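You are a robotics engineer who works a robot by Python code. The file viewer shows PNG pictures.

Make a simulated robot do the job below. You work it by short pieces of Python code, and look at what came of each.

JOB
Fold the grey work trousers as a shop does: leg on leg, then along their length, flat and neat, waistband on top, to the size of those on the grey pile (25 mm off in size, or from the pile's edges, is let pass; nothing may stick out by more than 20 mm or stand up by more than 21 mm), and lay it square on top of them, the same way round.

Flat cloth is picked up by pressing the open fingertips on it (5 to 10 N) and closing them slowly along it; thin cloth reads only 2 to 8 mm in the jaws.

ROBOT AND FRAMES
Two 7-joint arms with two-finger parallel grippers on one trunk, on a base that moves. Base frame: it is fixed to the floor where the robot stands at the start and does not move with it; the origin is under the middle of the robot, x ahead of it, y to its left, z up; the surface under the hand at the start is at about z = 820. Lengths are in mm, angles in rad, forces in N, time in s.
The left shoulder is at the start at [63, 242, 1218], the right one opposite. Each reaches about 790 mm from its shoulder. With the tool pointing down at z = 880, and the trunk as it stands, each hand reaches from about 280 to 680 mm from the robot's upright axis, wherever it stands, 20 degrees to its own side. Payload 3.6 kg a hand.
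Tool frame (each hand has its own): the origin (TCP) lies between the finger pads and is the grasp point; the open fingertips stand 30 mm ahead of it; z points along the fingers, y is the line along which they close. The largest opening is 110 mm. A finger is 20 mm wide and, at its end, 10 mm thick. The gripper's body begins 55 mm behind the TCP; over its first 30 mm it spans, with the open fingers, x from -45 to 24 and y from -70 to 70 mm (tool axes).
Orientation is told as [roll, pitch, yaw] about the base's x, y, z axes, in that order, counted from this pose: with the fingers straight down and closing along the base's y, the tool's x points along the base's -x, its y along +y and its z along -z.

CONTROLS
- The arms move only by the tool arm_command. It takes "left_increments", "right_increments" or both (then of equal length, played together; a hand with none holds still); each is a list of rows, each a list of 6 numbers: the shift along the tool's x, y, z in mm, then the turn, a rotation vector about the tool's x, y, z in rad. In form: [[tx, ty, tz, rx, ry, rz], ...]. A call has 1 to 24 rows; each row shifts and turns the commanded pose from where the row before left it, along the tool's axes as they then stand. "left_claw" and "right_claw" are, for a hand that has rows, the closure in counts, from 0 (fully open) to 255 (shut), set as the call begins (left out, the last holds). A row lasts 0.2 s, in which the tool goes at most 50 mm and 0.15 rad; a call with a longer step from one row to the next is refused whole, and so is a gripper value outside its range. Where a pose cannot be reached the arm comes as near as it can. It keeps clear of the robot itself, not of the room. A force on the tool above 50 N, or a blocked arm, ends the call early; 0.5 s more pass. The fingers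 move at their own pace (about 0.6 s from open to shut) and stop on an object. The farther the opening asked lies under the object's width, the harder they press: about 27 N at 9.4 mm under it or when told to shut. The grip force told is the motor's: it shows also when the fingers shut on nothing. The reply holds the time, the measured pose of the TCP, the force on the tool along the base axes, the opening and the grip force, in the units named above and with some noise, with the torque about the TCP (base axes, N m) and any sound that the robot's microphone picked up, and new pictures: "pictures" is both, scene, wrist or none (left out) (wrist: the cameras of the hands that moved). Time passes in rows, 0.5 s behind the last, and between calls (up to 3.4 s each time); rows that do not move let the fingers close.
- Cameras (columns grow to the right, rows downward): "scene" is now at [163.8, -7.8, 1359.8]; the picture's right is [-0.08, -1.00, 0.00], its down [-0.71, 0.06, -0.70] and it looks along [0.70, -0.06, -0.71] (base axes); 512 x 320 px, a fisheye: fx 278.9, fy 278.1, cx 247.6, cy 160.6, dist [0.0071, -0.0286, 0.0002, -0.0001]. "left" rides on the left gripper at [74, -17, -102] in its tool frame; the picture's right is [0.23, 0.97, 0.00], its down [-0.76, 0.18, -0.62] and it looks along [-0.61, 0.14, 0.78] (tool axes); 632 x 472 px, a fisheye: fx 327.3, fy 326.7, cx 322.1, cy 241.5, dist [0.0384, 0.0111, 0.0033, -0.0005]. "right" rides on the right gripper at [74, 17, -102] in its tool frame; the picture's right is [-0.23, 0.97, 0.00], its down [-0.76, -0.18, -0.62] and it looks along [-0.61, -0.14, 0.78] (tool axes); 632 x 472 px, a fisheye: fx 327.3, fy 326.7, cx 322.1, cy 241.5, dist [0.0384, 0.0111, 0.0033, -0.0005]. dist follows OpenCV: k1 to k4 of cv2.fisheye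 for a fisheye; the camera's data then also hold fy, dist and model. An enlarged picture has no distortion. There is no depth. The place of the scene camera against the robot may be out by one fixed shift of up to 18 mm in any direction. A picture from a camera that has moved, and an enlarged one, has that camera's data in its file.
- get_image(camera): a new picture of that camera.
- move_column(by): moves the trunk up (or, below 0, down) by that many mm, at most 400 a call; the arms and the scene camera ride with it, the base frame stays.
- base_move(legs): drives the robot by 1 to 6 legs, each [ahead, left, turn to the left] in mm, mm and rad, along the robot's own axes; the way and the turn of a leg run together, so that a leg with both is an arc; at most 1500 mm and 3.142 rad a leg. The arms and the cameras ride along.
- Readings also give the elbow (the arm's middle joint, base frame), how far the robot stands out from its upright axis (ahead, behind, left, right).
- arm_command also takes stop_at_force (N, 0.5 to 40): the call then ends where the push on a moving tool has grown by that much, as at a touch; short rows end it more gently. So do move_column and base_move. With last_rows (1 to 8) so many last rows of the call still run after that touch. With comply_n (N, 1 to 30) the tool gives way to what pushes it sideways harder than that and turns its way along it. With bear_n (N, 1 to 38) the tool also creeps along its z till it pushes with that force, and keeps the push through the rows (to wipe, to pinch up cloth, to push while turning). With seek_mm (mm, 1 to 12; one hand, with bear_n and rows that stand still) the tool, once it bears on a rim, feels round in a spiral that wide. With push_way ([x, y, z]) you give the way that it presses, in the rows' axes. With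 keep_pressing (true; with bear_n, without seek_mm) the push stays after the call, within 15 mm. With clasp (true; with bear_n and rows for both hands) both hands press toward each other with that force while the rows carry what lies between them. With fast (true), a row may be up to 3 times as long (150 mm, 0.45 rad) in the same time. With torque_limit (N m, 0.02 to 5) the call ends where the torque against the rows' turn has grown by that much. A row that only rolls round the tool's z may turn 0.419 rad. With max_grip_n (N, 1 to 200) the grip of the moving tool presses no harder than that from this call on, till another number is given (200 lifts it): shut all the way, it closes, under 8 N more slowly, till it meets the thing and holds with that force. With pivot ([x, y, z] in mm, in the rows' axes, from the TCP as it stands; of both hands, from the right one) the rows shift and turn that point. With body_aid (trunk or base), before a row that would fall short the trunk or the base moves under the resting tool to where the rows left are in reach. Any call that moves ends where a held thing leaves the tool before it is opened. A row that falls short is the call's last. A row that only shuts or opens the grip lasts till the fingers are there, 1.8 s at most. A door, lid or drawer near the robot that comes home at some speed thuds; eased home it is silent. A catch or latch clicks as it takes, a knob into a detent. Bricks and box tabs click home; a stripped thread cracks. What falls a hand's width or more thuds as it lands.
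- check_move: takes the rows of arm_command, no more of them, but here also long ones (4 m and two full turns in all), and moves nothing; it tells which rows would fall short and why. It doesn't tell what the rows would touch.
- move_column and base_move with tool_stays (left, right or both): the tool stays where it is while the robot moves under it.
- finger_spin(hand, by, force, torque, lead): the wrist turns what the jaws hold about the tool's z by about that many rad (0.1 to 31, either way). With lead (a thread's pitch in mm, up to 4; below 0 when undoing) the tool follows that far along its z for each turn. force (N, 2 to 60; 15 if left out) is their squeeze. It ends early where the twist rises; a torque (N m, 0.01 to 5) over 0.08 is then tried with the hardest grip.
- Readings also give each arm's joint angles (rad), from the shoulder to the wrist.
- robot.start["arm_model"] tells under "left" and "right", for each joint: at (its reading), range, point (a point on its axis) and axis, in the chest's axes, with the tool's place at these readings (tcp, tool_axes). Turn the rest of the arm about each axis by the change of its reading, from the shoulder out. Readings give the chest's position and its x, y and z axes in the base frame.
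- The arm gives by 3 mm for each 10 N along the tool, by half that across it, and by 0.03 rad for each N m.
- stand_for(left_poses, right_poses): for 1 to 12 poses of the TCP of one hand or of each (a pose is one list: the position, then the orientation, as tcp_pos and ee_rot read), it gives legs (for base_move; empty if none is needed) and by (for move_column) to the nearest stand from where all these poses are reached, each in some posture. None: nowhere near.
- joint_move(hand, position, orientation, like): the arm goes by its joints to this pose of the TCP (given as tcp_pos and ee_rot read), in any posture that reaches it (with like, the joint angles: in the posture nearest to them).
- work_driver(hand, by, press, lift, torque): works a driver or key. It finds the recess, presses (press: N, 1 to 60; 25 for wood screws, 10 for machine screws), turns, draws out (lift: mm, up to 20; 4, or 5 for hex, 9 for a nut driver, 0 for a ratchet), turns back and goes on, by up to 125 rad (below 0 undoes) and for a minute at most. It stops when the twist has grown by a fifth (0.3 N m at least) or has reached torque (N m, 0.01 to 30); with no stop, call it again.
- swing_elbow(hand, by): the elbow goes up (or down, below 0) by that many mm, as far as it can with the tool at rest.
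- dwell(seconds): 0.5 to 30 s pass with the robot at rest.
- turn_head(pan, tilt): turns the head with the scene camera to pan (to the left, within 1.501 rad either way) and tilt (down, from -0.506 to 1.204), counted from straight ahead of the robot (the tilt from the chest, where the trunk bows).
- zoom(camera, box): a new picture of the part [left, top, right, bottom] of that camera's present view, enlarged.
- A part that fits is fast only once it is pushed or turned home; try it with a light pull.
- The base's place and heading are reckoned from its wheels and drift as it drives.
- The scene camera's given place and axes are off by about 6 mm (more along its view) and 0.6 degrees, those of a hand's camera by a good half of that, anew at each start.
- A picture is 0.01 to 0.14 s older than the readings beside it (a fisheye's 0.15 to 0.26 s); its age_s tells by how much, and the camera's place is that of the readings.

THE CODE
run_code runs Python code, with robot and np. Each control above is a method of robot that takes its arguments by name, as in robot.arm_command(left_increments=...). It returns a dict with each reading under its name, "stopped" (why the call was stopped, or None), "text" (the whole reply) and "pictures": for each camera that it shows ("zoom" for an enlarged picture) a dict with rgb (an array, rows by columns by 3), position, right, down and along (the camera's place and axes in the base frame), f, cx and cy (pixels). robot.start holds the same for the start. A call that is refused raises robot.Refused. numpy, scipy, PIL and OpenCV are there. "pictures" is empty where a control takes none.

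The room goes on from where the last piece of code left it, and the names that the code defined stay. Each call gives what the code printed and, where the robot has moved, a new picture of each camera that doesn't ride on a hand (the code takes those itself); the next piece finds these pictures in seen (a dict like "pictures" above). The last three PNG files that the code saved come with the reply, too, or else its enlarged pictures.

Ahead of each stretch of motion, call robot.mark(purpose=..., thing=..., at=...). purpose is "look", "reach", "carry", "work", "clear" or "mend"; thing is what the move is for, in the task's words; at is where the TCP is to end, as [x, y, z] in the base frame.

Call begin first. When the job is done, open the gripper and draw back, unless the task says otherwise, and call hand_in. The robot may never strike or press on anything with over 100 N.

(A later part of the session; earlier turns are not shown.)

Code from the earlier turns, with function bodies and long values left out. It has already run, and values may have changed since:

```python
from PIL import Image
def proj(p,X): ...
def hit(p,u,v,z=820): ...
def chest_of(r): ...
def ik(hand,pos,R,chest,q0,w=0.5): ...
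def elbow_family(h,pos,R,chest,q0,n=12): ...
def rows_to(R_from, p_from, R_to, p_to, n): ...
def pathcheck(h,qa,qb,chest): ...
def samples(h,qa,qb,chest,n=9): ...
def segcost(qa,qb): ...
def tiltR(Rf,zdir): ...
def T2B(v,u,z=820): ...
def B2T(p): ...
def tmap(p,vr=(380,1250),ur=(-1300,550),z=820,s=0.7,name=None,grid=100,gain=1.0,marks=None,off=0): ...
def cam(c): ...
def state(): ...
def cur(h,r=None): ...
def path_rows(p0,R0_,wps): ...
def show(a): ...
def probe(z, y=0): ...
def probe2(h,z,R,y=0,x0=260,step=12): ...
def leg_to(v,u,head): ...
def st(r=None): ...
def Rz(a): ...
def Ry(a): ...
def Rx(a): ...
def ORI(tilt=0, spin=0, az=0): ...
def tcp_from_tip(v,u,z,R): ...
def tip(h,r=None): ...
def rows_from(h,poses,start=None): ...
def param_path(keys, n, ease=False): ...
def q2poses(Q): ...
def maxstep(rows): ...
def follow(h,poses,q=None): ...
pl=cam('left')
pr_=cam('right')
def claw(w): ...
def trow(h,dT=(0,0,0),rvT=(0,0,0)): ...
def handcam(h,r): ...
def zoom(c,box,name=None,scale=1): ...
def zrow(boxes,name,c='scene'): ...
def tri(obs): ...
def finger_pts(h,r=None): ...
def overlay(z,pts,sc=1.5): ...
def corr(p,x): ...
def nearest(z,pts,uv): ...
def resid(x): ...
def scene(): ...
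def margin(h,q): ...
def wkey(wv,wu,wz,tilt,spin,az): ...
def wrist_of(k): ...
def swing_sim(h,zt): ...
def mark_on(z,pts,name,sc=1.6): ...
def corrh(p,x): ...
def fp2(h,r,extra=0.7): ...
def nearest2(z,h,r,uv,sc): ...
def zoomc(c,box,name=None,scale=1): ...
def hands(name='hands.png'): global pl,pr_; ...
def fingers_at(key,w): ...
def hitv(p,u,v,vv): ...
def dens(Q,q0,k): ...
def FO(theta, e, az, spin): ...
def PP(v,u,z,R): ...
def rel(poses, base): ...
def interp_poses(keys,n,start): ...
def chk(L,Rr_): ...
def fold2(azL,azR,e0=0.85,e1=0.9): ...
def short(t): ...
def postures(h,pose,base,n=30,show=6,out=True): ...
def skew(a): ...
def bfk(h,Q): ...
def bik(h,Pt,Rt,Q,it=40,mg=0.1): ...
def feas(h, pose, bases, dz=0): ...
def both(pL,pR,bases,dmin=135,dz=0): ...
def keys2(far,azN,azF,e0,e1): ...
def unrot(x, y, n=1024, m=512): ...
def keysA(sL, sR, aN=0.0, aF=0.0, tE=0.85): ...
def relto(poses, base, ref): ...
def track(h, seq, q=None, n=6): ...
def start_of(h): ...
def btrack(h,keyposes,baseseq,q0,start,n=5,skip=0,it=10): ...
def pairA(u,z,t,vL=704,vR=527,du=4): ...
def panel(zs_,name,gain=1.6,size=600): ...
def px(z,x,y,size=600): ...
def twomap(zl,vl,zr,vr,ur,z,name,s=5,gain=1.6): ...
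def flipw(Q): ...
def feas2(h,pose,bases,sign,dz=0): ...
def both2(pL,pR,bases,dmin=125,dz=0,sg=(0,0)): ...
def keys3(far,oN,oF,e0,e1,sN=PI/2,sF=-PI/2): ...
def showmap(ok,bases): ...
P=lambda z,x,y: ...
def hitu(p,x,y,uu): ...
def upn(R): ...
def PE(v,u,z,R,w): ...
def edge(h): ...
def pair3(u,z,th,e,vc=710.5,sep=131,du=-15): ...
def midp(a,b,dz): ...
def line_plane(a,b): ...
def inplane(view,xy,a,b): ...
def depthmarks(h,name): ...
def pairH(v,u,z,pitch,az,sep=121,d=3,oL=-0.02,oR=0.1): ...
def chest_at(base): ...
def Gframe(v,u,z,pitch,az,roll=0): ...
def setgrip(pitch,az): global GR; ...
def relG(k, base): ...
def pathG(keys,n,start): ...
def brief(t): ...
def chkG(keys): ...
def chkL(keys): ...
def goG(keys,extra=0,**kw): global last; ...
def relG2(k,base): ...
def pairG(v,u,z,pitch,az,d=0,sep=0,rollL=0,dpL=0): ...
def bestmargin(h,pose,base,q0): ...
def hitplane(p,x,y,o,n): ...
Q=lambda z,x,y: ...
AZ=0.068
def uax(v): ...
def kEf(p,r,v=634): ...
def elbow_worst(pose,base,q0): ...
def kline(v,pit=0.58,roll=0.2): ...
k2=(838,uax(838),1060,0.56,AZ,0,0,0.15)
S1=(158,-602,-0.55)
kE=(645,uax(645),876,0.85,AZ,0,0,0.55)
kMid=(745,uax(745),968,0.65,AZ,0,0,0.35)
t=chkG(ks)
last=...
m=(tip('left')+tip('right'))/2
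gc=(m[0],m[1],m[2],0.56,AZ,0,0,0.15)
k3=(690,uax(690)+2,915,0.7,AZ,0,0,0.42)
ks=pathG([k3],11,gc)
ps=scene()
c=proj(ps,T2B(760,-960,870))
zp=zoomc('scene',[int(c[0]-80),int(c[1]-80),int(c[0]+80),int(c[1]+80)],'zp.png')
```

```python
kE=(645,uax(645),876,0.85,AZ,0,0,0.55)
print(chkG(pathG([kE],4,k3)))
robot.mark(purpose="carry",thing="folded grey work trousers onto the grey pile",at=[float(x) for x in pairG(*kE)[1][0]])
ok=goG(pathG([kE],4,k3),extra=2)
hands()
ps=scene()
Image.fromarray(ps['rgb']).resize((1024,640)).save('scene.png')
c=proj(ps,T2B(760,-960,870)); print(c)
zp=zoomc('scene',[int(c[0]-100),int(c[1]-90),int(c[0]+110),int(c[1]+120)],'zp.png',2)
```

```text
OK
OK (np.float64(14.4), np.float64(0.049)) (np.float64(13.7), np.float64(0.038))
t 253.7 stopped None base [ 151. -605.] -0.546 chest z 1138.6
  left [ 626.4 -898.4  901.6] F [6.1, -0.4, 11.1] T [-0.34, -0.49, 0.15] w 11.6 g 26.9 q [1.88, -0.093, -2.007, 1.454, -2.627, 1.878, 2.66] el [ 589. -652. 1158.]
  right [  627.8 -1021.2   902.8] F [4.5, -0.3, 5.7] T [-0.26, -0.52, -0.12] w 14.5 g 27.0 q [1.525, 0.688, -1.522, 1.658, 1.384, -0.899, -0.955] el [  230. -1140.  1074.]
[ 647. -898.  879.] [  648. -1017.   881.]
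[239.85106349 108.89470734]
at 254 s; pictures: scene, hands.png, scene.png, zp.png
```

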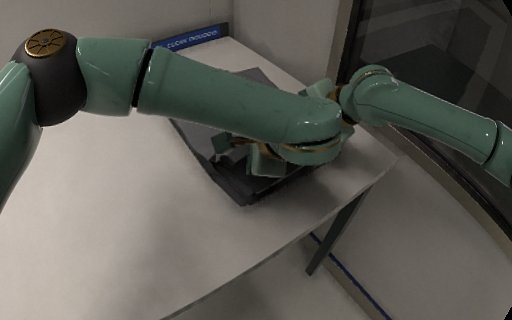

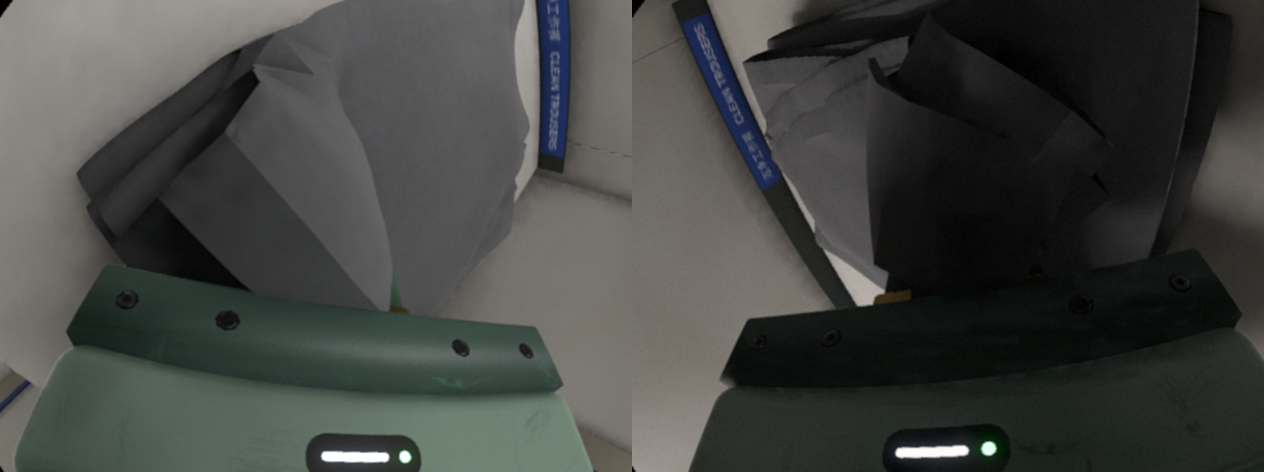

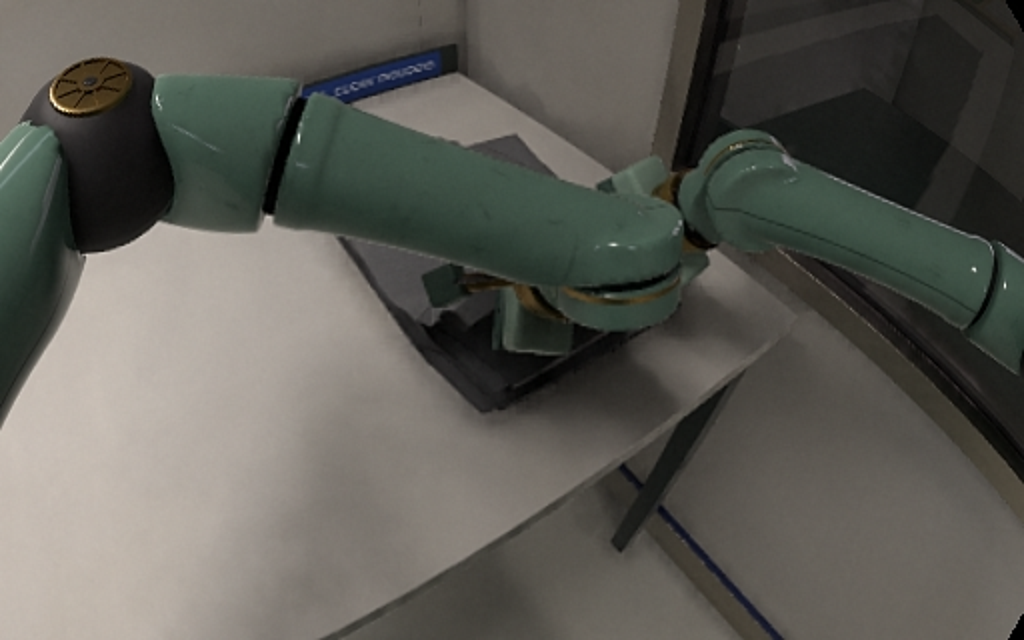

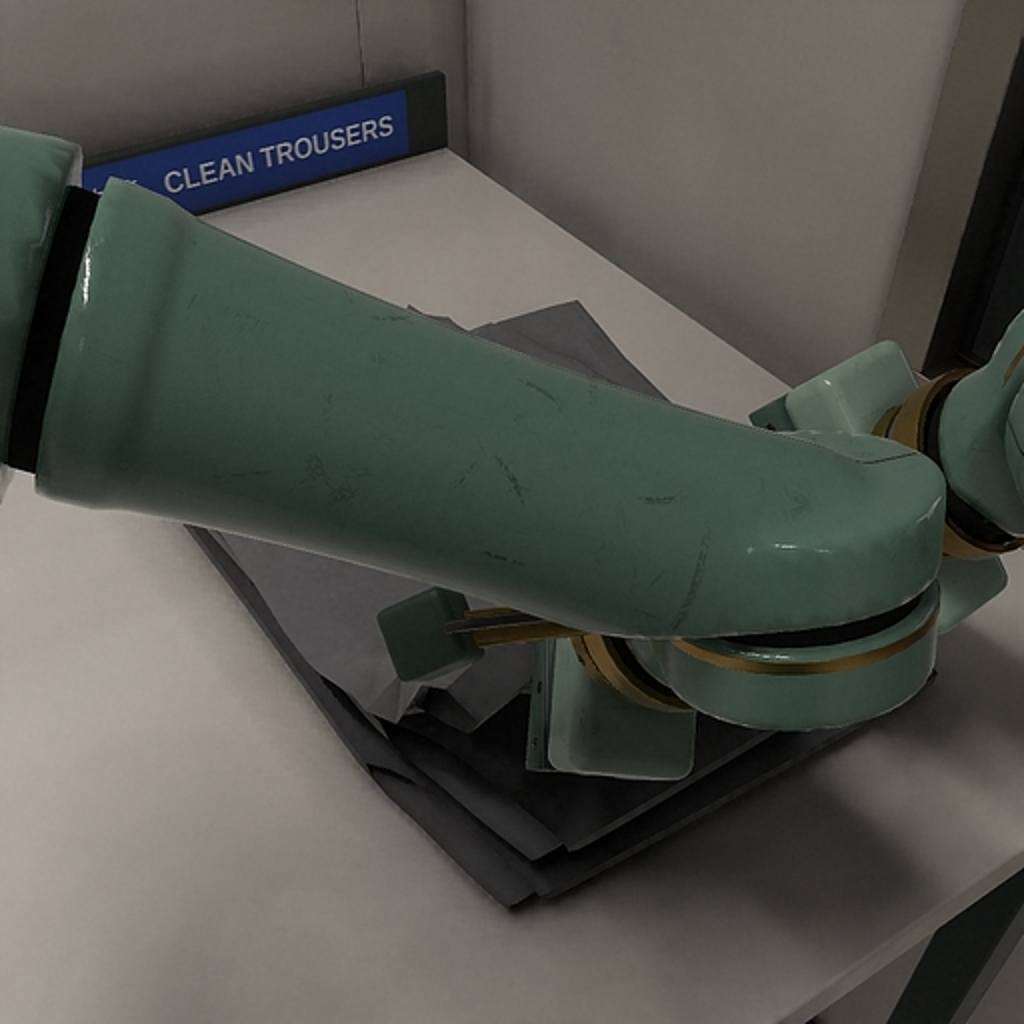

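```python
s=zp['rgb'].shape[1]/1024
for nm,(x,y) in dict(Bright=(578,302),notch=(470,331),wbR=(409,306),crotch=(396,722),le1=(215,535),le2=(310,668),pileAL=(510,908),pileAL2=(536,860),pileAL3=(570,851)).items():
    print(nm,[B2T(hit(zp,x*s,y*s,z))[:2].round() for z in (830,857,875,890)])
zl=zoomc('left',[300,0,600,300]); zr=zoomc('right',[60,0,360,300])
panel([zl,zr],'pan.png',1.6,800)
c=proj(ps,T2B(920,-1040,870))
z2=zoomc('scene',[int(c[0]-35),int(c[1]-30),int(c[0]+35),int(c[1]+40)],'z2.png',1.5)
```

```text
Bright [array([  957., -1141.]), array([  918., -1114.]), array([  892., -1096.]), array([  870., -1081.])]
notch [array([  962., -1056.]), array([  923., -1034.]), array([  896., -1020.]), array([  874., -1008.])]
wbR [array([ 1012., -1035.]), array([  969., -1015.]), array([  941., -1001.]), array([ 917., -990.])]
crotch [array([ 674., -852.]), array([ 652., -843.]), array([ 638., -837.]), array([ 626., -832.])]
le1 [array([ 849., -828.]), array([ 817., -820.]), array([ 795., -816.]), array([ 777., -812.])]
le2 [array([ 728., -831.]), array([ 703., -824.]), array([ 687., -819.]), array([ 673., -814.])]
pileAL [array([ 556., -846.]), array([ 542., -838.]), array([ 532., -832.]), array([ 524., -827.])]
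pileAL2 [array([ 571., -869.]), array([ 556., -859.]), array([ 546., -852.]), array([ 537., -847.])]
pileAL3 [array([ 567., -884.]), array([ 552., -873.]), array([ 542., -866.]), array([ 534., -860.])]
at 255 s; pictures: pan.png, z2.png
```

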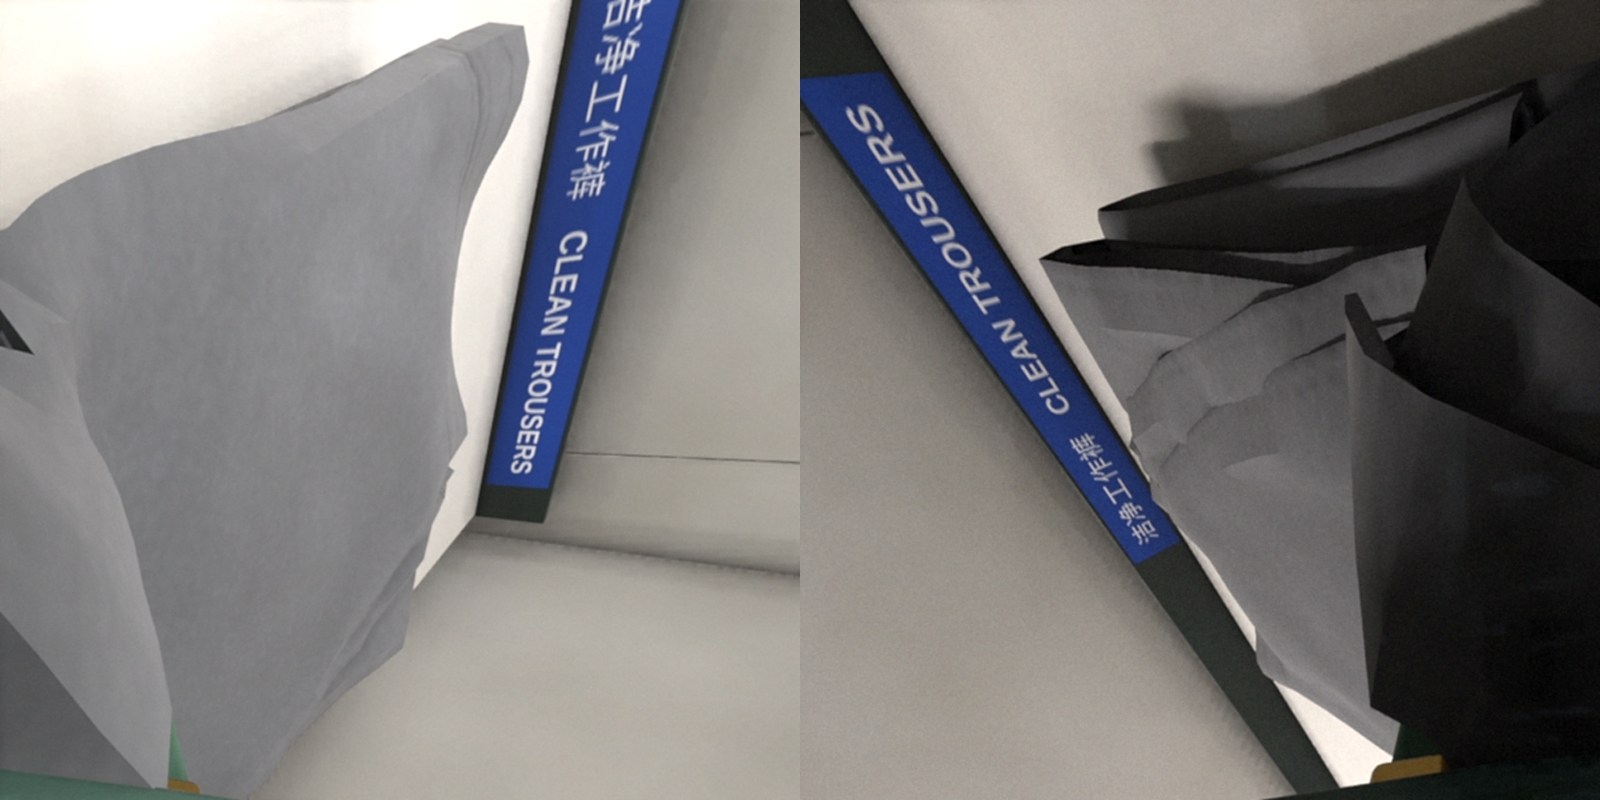

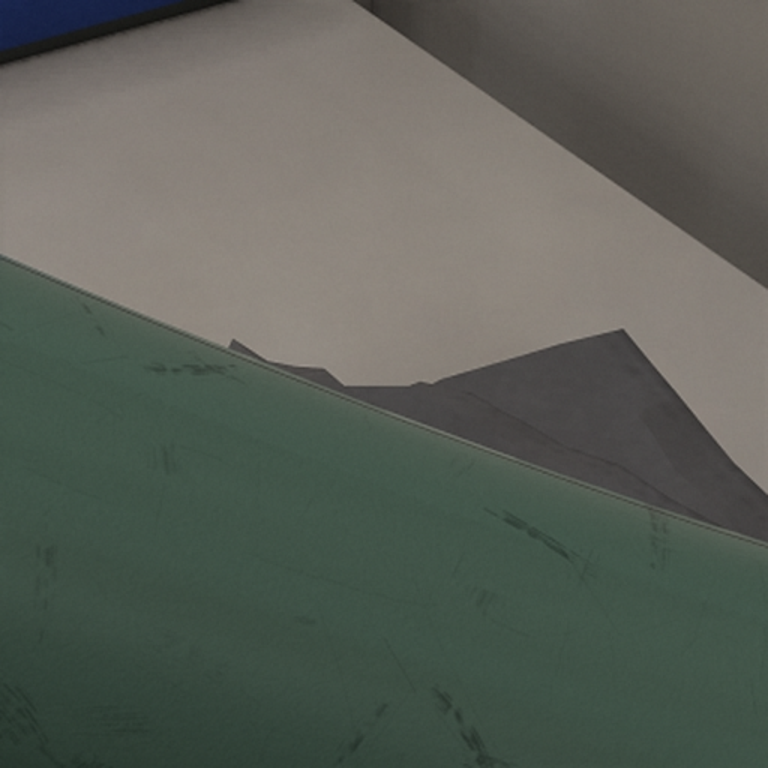

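```python
print('Bright',tri([P(zr,242,259),px(z2,622,329,768)]))
print('wbR',tri([P(zl,466,433),px(z2,232,340,768)]),tri([P(zl,449,464),px(z2,232,340,768)]))
for nm,z_,(x,y) in [('wbL',zl,(525,27)),('wbL2',zl,(490,22)),('wbmid',zl,(452,330)),('wbR',zl,(466,433)),('pileB low',zr,(300,210)),('pileB up',zr,(302,240)),('Bright',zr,(242,259))]:
    print(nm,[(z,B2T(hit(*P(z_,x,y),z))[:2].round()) for z in (838,857,868,878,888)])
print(B2T(pl['position']),B2T(pr_['position']))
```

```text
Bright (array([  865.6, -1076.6,   893.3]), array([1.4, 1.4]))
wbR (array([ 921. , -978.4,  888.9]), array([11.6, 11.6])) (array([ 944.4, -997.9,  874.8]), array([3.7, 3.7]))
wbL [(838, array([1071., -811.])), (857, array([1008., -813.])), (868, array([ 972., -814.])), (878, array([ 939., -815.])), (888, array([ 906., -816.]))]
wbL2 [(838, array([1021., -805.])), (857, array([ 965., -808.])), (868, array([ 932., -810.])), (878, array([ 902., -811.])), (888, array([ 873., -812.]))]
wbmid [(838, array([1030., -944.])), (857, array([ 973., -930.])), (868, array([ 939., -921.])), (878, array([ 909., -913.])), (888, array([ 879., -905.]))]
wbR [(838, array([ 1091., -1034.])), (857, array([ 1026., -1008.])), (868, array([ 988., -993.])), (878, array([ 954., -979.])), (888, array([ 920., -966.]))]
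pileB low [(838, array([  945., -1080.])), (857, array([  889., -1084.])), (868, array([  856., -1086.])), (878, array([  826., -1088.])), (888, array([  797., -1090.]))]
pileB up [(838, array([  962., -1067.])), (857, array([  904., -1073.])), (868, array([  870., -1076.])), (878, array([  839., -1079.])), (888, array([  808., -1082.]))]
Bright [(838, array([ 1084., -1054.])), (857, array([ 1007., -1062.])), (868, array([  963., -1066.])), (878, array([  922., -1070.])), (888, array([  882., -1074.]))]
[ 572.77056133 -826.45218989  989.20238153] [  563.71488702 -1105.86613995   966.77675953]
at 255 s; pictures: none, as the robot has not moved
```

```python
zr2=zoomc('right',[130,10,300,180])
im=np.clip(255*(zr2['rgb']/255.*2.0)**0.7,0,255).astype(np.uint8)
Image.fromarray(im).resize((1000,1000),Image.BICUBIC).rotate(150,expand=True).save('a.png')
zr3=zoomc('right',[220,0,632,330])
im=np.clip(255*(zr3['rgb']/255.*3.0)**0.6,0,255).astype(np.uint8)
Image.fromarray(im).resize((int(im.shape[1]*1.8),int(im.shape[0]*1.8)),Image.BICUBIC).rotate(90,expand=True).save('b.png')
zl3=zoomc('left',[50,0,420,330])
im=np.clip(255*(zl3['rgb']/255.*1.5)**0.7,0,255).astype(np.uint8)
Image.fromarray(im).resize((int(im.shape[1]*1.8),int(im.shape[0]*1.8)),Image.BICUBIC).rotate(90,expand=True).save('c.png')
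```

```text
at 255 s; pictures: a.png, b.png, c.png
```

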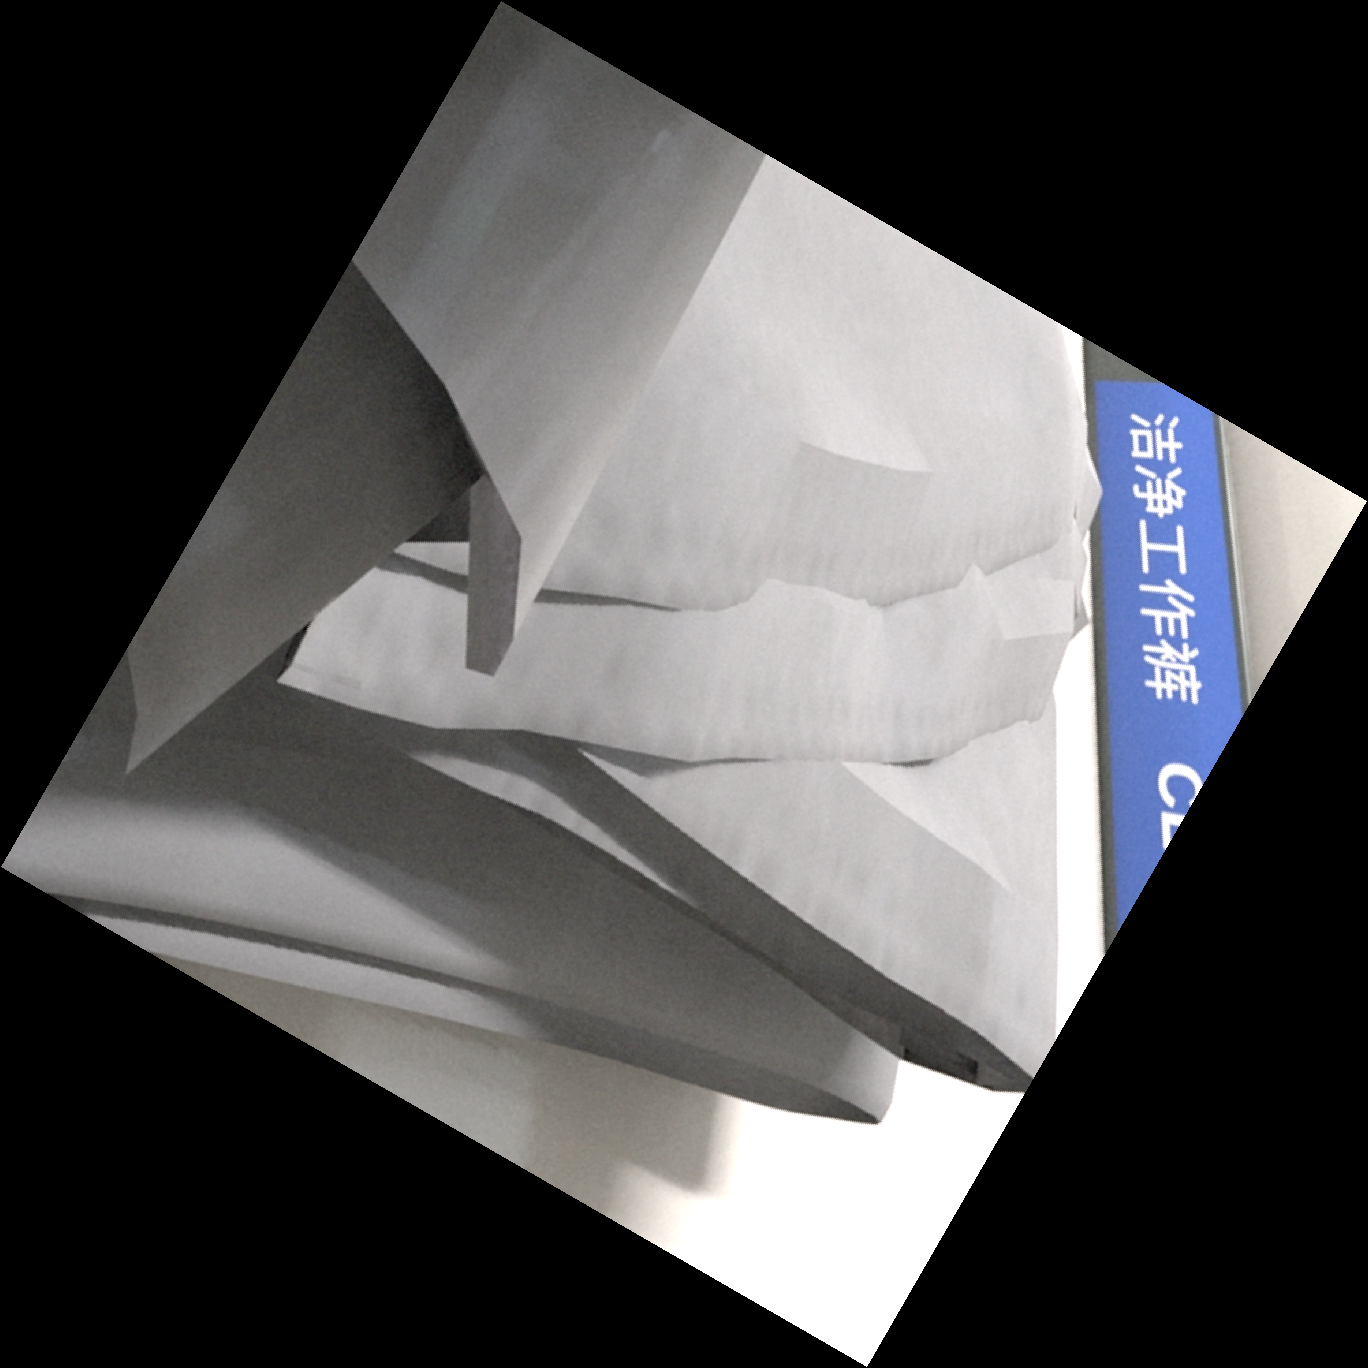

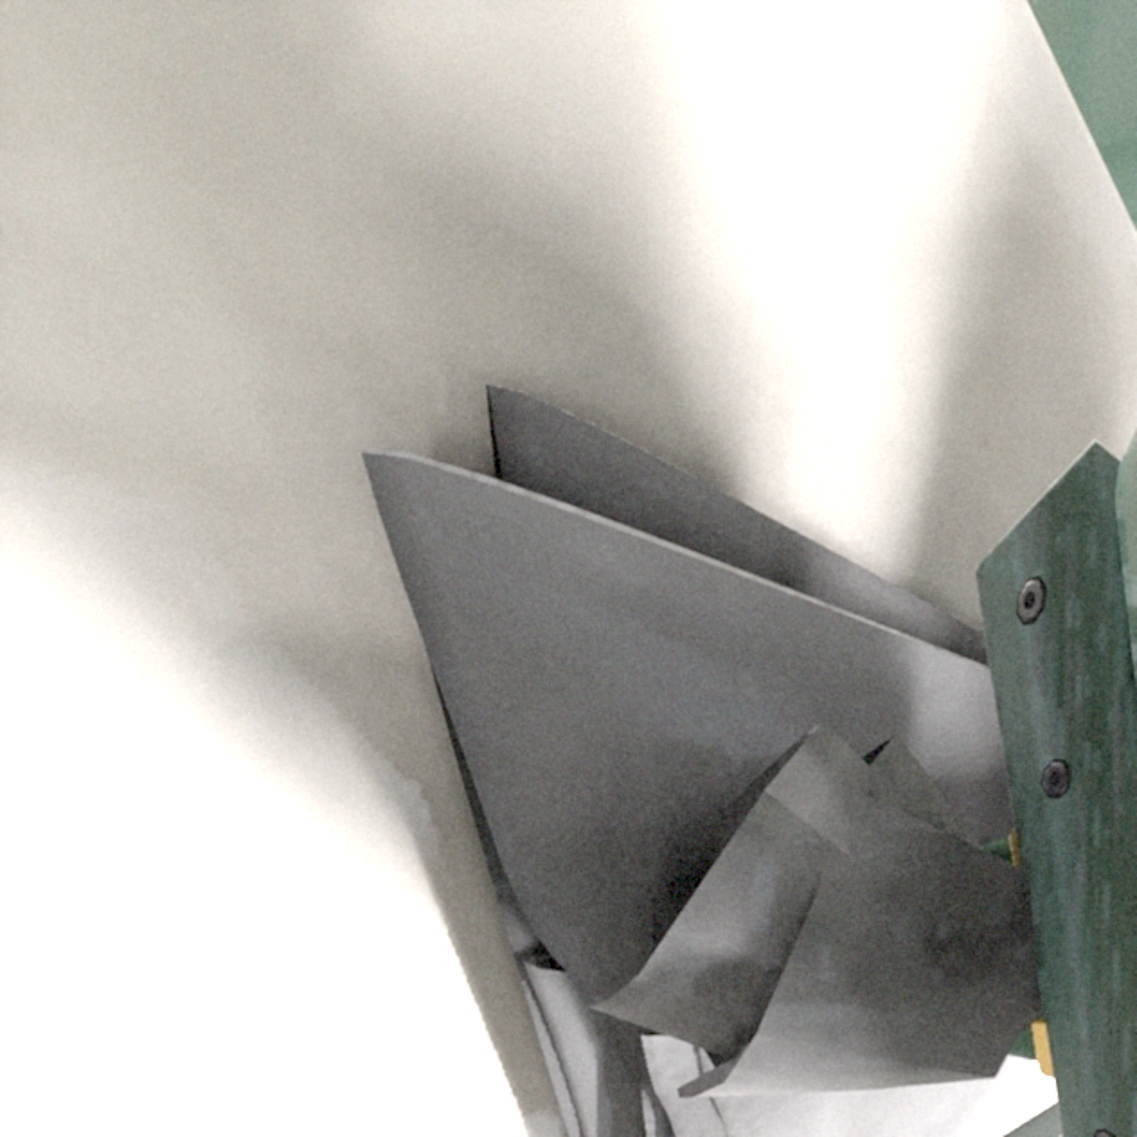

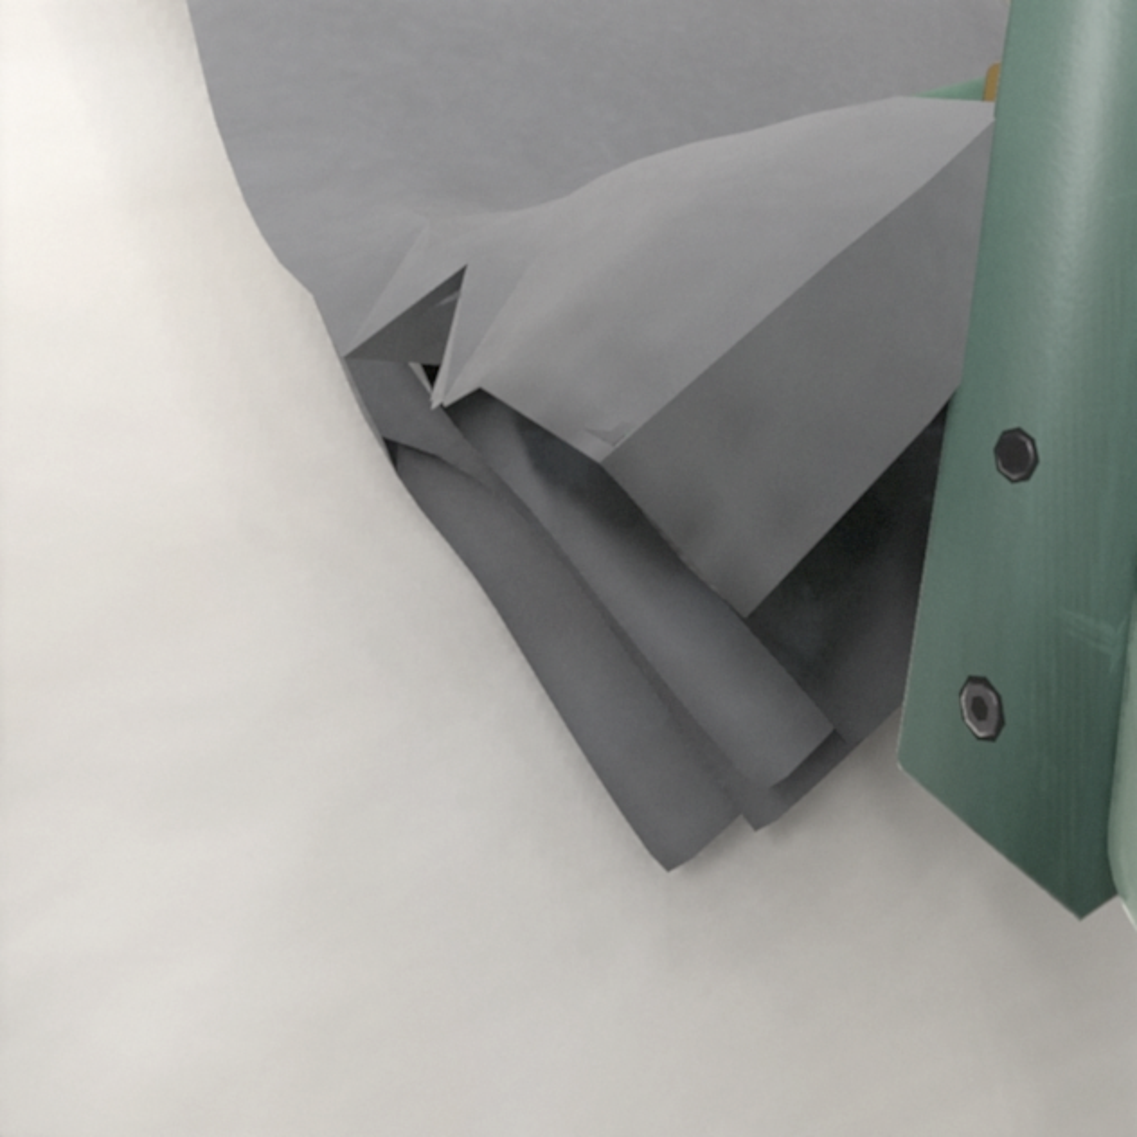

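```python
k0=(647,uax(647)+1,880,0.85,AZ,0,0,0.55)
def KK(v,z,p=0.85,r=0.55,sep=0): return (v,uax(v)+1,z,p,AZ,0,sep,r)
keys=[KK(646,888),KK(644,895),KK(638,898),KK(625,898),KK(605,898),KK(582,898),KK(558,899),KK(538,905),KK(525,925,0.9)]
print(chkG(keys))
for k in [keys[4],keys[6],keys[-1]]:
    pL,pR=pairG(*k)
    try:
        print(bestmargin('left',pL,(151,-605,-0.546),np.array(last['left_joint angles'])))
    except Exception as e: print('bm',e)
    print(elbow_worst(pR,(151,-605,-0.546),np.array(last['right_joint angles'])))
print([ (j['range']) for j in robot.start['arm_model']['left']['joints']] if 'joints' in robot.start['arm_model']['left'] else robot.start['arm_model']['left'])
```

```text
OK
(array([ 1.95047733, -0.15753818, -2.00064036,  1.51176058, -2.54572116,
        1.92419549,  2.70380764]), np.float64(0.018808056855929924), np.float64(0.2438918180563266), array([ 573.24131491, -664.82226353, 1178.68069748]))
(np.float64(0.0), np.float64(1.83), array([  195., -1154.,  1087.]), -1156)
(array([ 1.94233485, -0.23673662, -1.96363223,  1.53898678, -2.57382704,
        2.02818978,  2.73329122]), np.float64(0.021550294797246326), np.float64(0.16469338378425968), array([ 554.93425966, -682.07036595, 1175.9933485 ]))
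(np.float64(0.0), np.float64(2.0), array([  152., -1164.,  1090.]), -1166)
(array([ 1.98057212, -0.25896379, -1.87492661,  1.56304956, -2.53954465,
        2.10213252,  2.70495465]), np.float64(0.019640425610378442), np.float64(0.14246620969918888), array([ 547.01982983, -685.95657347, 1189.06221581]))
(np.float64(0.0), np.float64(2.1), array([  128., -1169.,  1110.]), -1170)
{'at': [2.21657, 0.22305, -1.69698, 1.89752, 2.57942, -1.69943, 2.12529], 'range': [[-1.15192, 2.96706], [-0.40143, 2.56563], [-2.56563, 2.56563], [0.03491, 2.51327], [-2.86234, 2.86234], [-2.86234, 2.86234], [-3.00197, 3.00197]], 'point': [[19.3, 173.8, 0.2], [19.3, 241.8, 0.2], [92.2, 262.5, 55.2], [269.6, 282.6, 184.3], [292.3, 188.7, 186.3], [289.9, -4.7, 155.2], [296.4, -4.6, 100.6]], 'axis': [[0.0, -1.0, 0.0001], [-0.6022, 0.0001, 0.7984], [-0.7786, -0.2213, -0.5872], [0.5752, 0.1227, -0.8088], [0.0121, 0.9873, 0.1584], [-0.7929, 0.4505, 0.4104], [-0.1179, -0.0019, 0.993]], 'slides': [False, False, False, False, False, False, False], 'tcp': [312.3, -4.3, -33.4], 'tool_axes': [[-0.993, -0.0061, -0.118], [-0.0063, 1.0, 0.0011], [0.1179, 0.0019, -0.993]]}
at 255 s; pictures: scene
```

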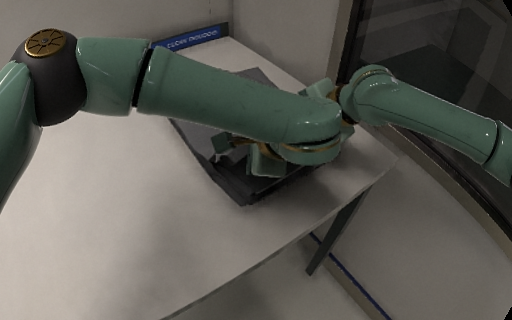

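```python
keys=[KK(646,888),KK(644,895),KK(640,898),KK(630,898),KK(614,898),KK(596,898),KK(578,898),KK(560,899),KK(545,903),KK(535,912)]
robot.mark(purpose="clear",thing="folded grey work trousers on the grey pile",at=[float(x) for x in pairG(*keys[-1])[1][0]])
ok=goG(keys,extra=2,left_claw=claw(45),right_claw=claw(45))
k4=keys[-1]
hands()
ps=scene()
c=proj(ps,T2B(760,-960,870)); print(c)
zp=zoomc('scene',[int(c[0]-100),int(c[1]-90),int(c[0]+110),int(c[1]+120)],'zp.png',2)
```

```text
OK (np.float64(18.1), np.float64(0.019)) (np.float64(18.1), np.float64(0.019))
t 257.8 stopped None base [ 151. -605.] -0.548 chest z 1138.3
  left [ 511.5 -905.1  932.2] F [-0.2, -0.1, 0.2] T [0.02, 0.0, 0.0] w 44.6 g 0.0 q [1.969, -0.269, -1.923, 1.564, -2.553, 2.077, 2.735] el [ 546. -690. 1184.]
  right [  515.7 -1029.    934.1] F [-0.3, 0.7, -0.2] T [-0.08, -0.03, -0.08] w 44.6 g 0.0 q [1.559, 1.026, -1.51, 2.089, 1.408, -1.007, -0.822] el [  130. -1169.  1098.]
[ 531. -905.  909.] [  535. -1025.   911.]
[239.47854645 108.87540369]
at 258 s; pictures: scene, hands.png, zp.png
```

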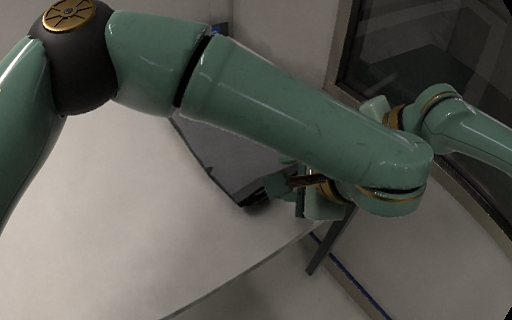

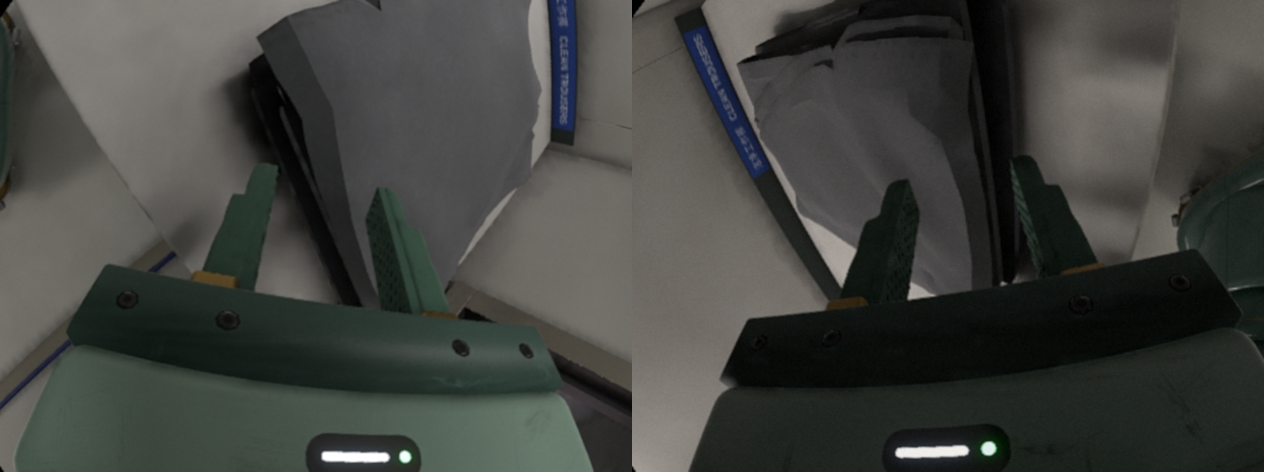

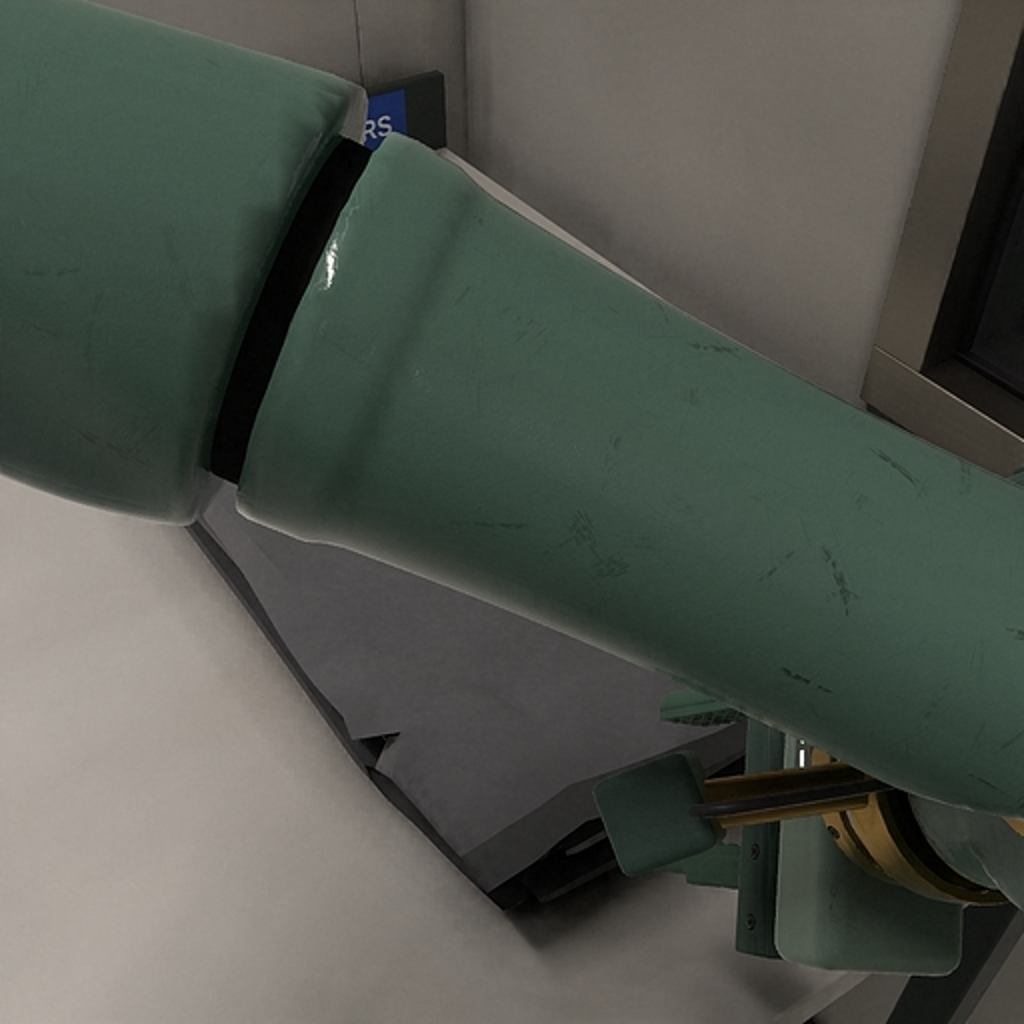

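```python
def enh(z,g=2.0,gam=0.7,size=1000,name=None):
    im=np.clip(255*(z['rgb']/255.*g)**gam,0,255).astype(np.uint8)
    I=Image.fromarray(im).resize((size,size),Image.BICUBIC)
    if name: I.save(name)
    return I
plA,prA,psA,zpA=pl,pr_,ps,zp
zlA=zoomc('left',[230,0,560,330]); enh(zlA,2,0.7,1000,'a.png')
zrA=zoomc('right',[90,0,400,310]); enh(zrA,2.5,0.65,1000,'b.png')
zrA2=zoomc('right',[90,0,250,160]); zrA3=zoomc('right',[230,0,390,160])
Image.fromarray(np.hstack([np.array(enh(zrA2,2.5,.65,800)),np.array(enh(zrA3,3,.6,800))])).save('c.png')
print(B2T(pl['position']),B2T(pr_['position']))
```

```text
[ 461.75066981 -833.68155479 1022.20788838] [  453.33384409 -1113.11278608  1000.23558777]
at 258 s; pictures: a.png, b.png, c.png
```

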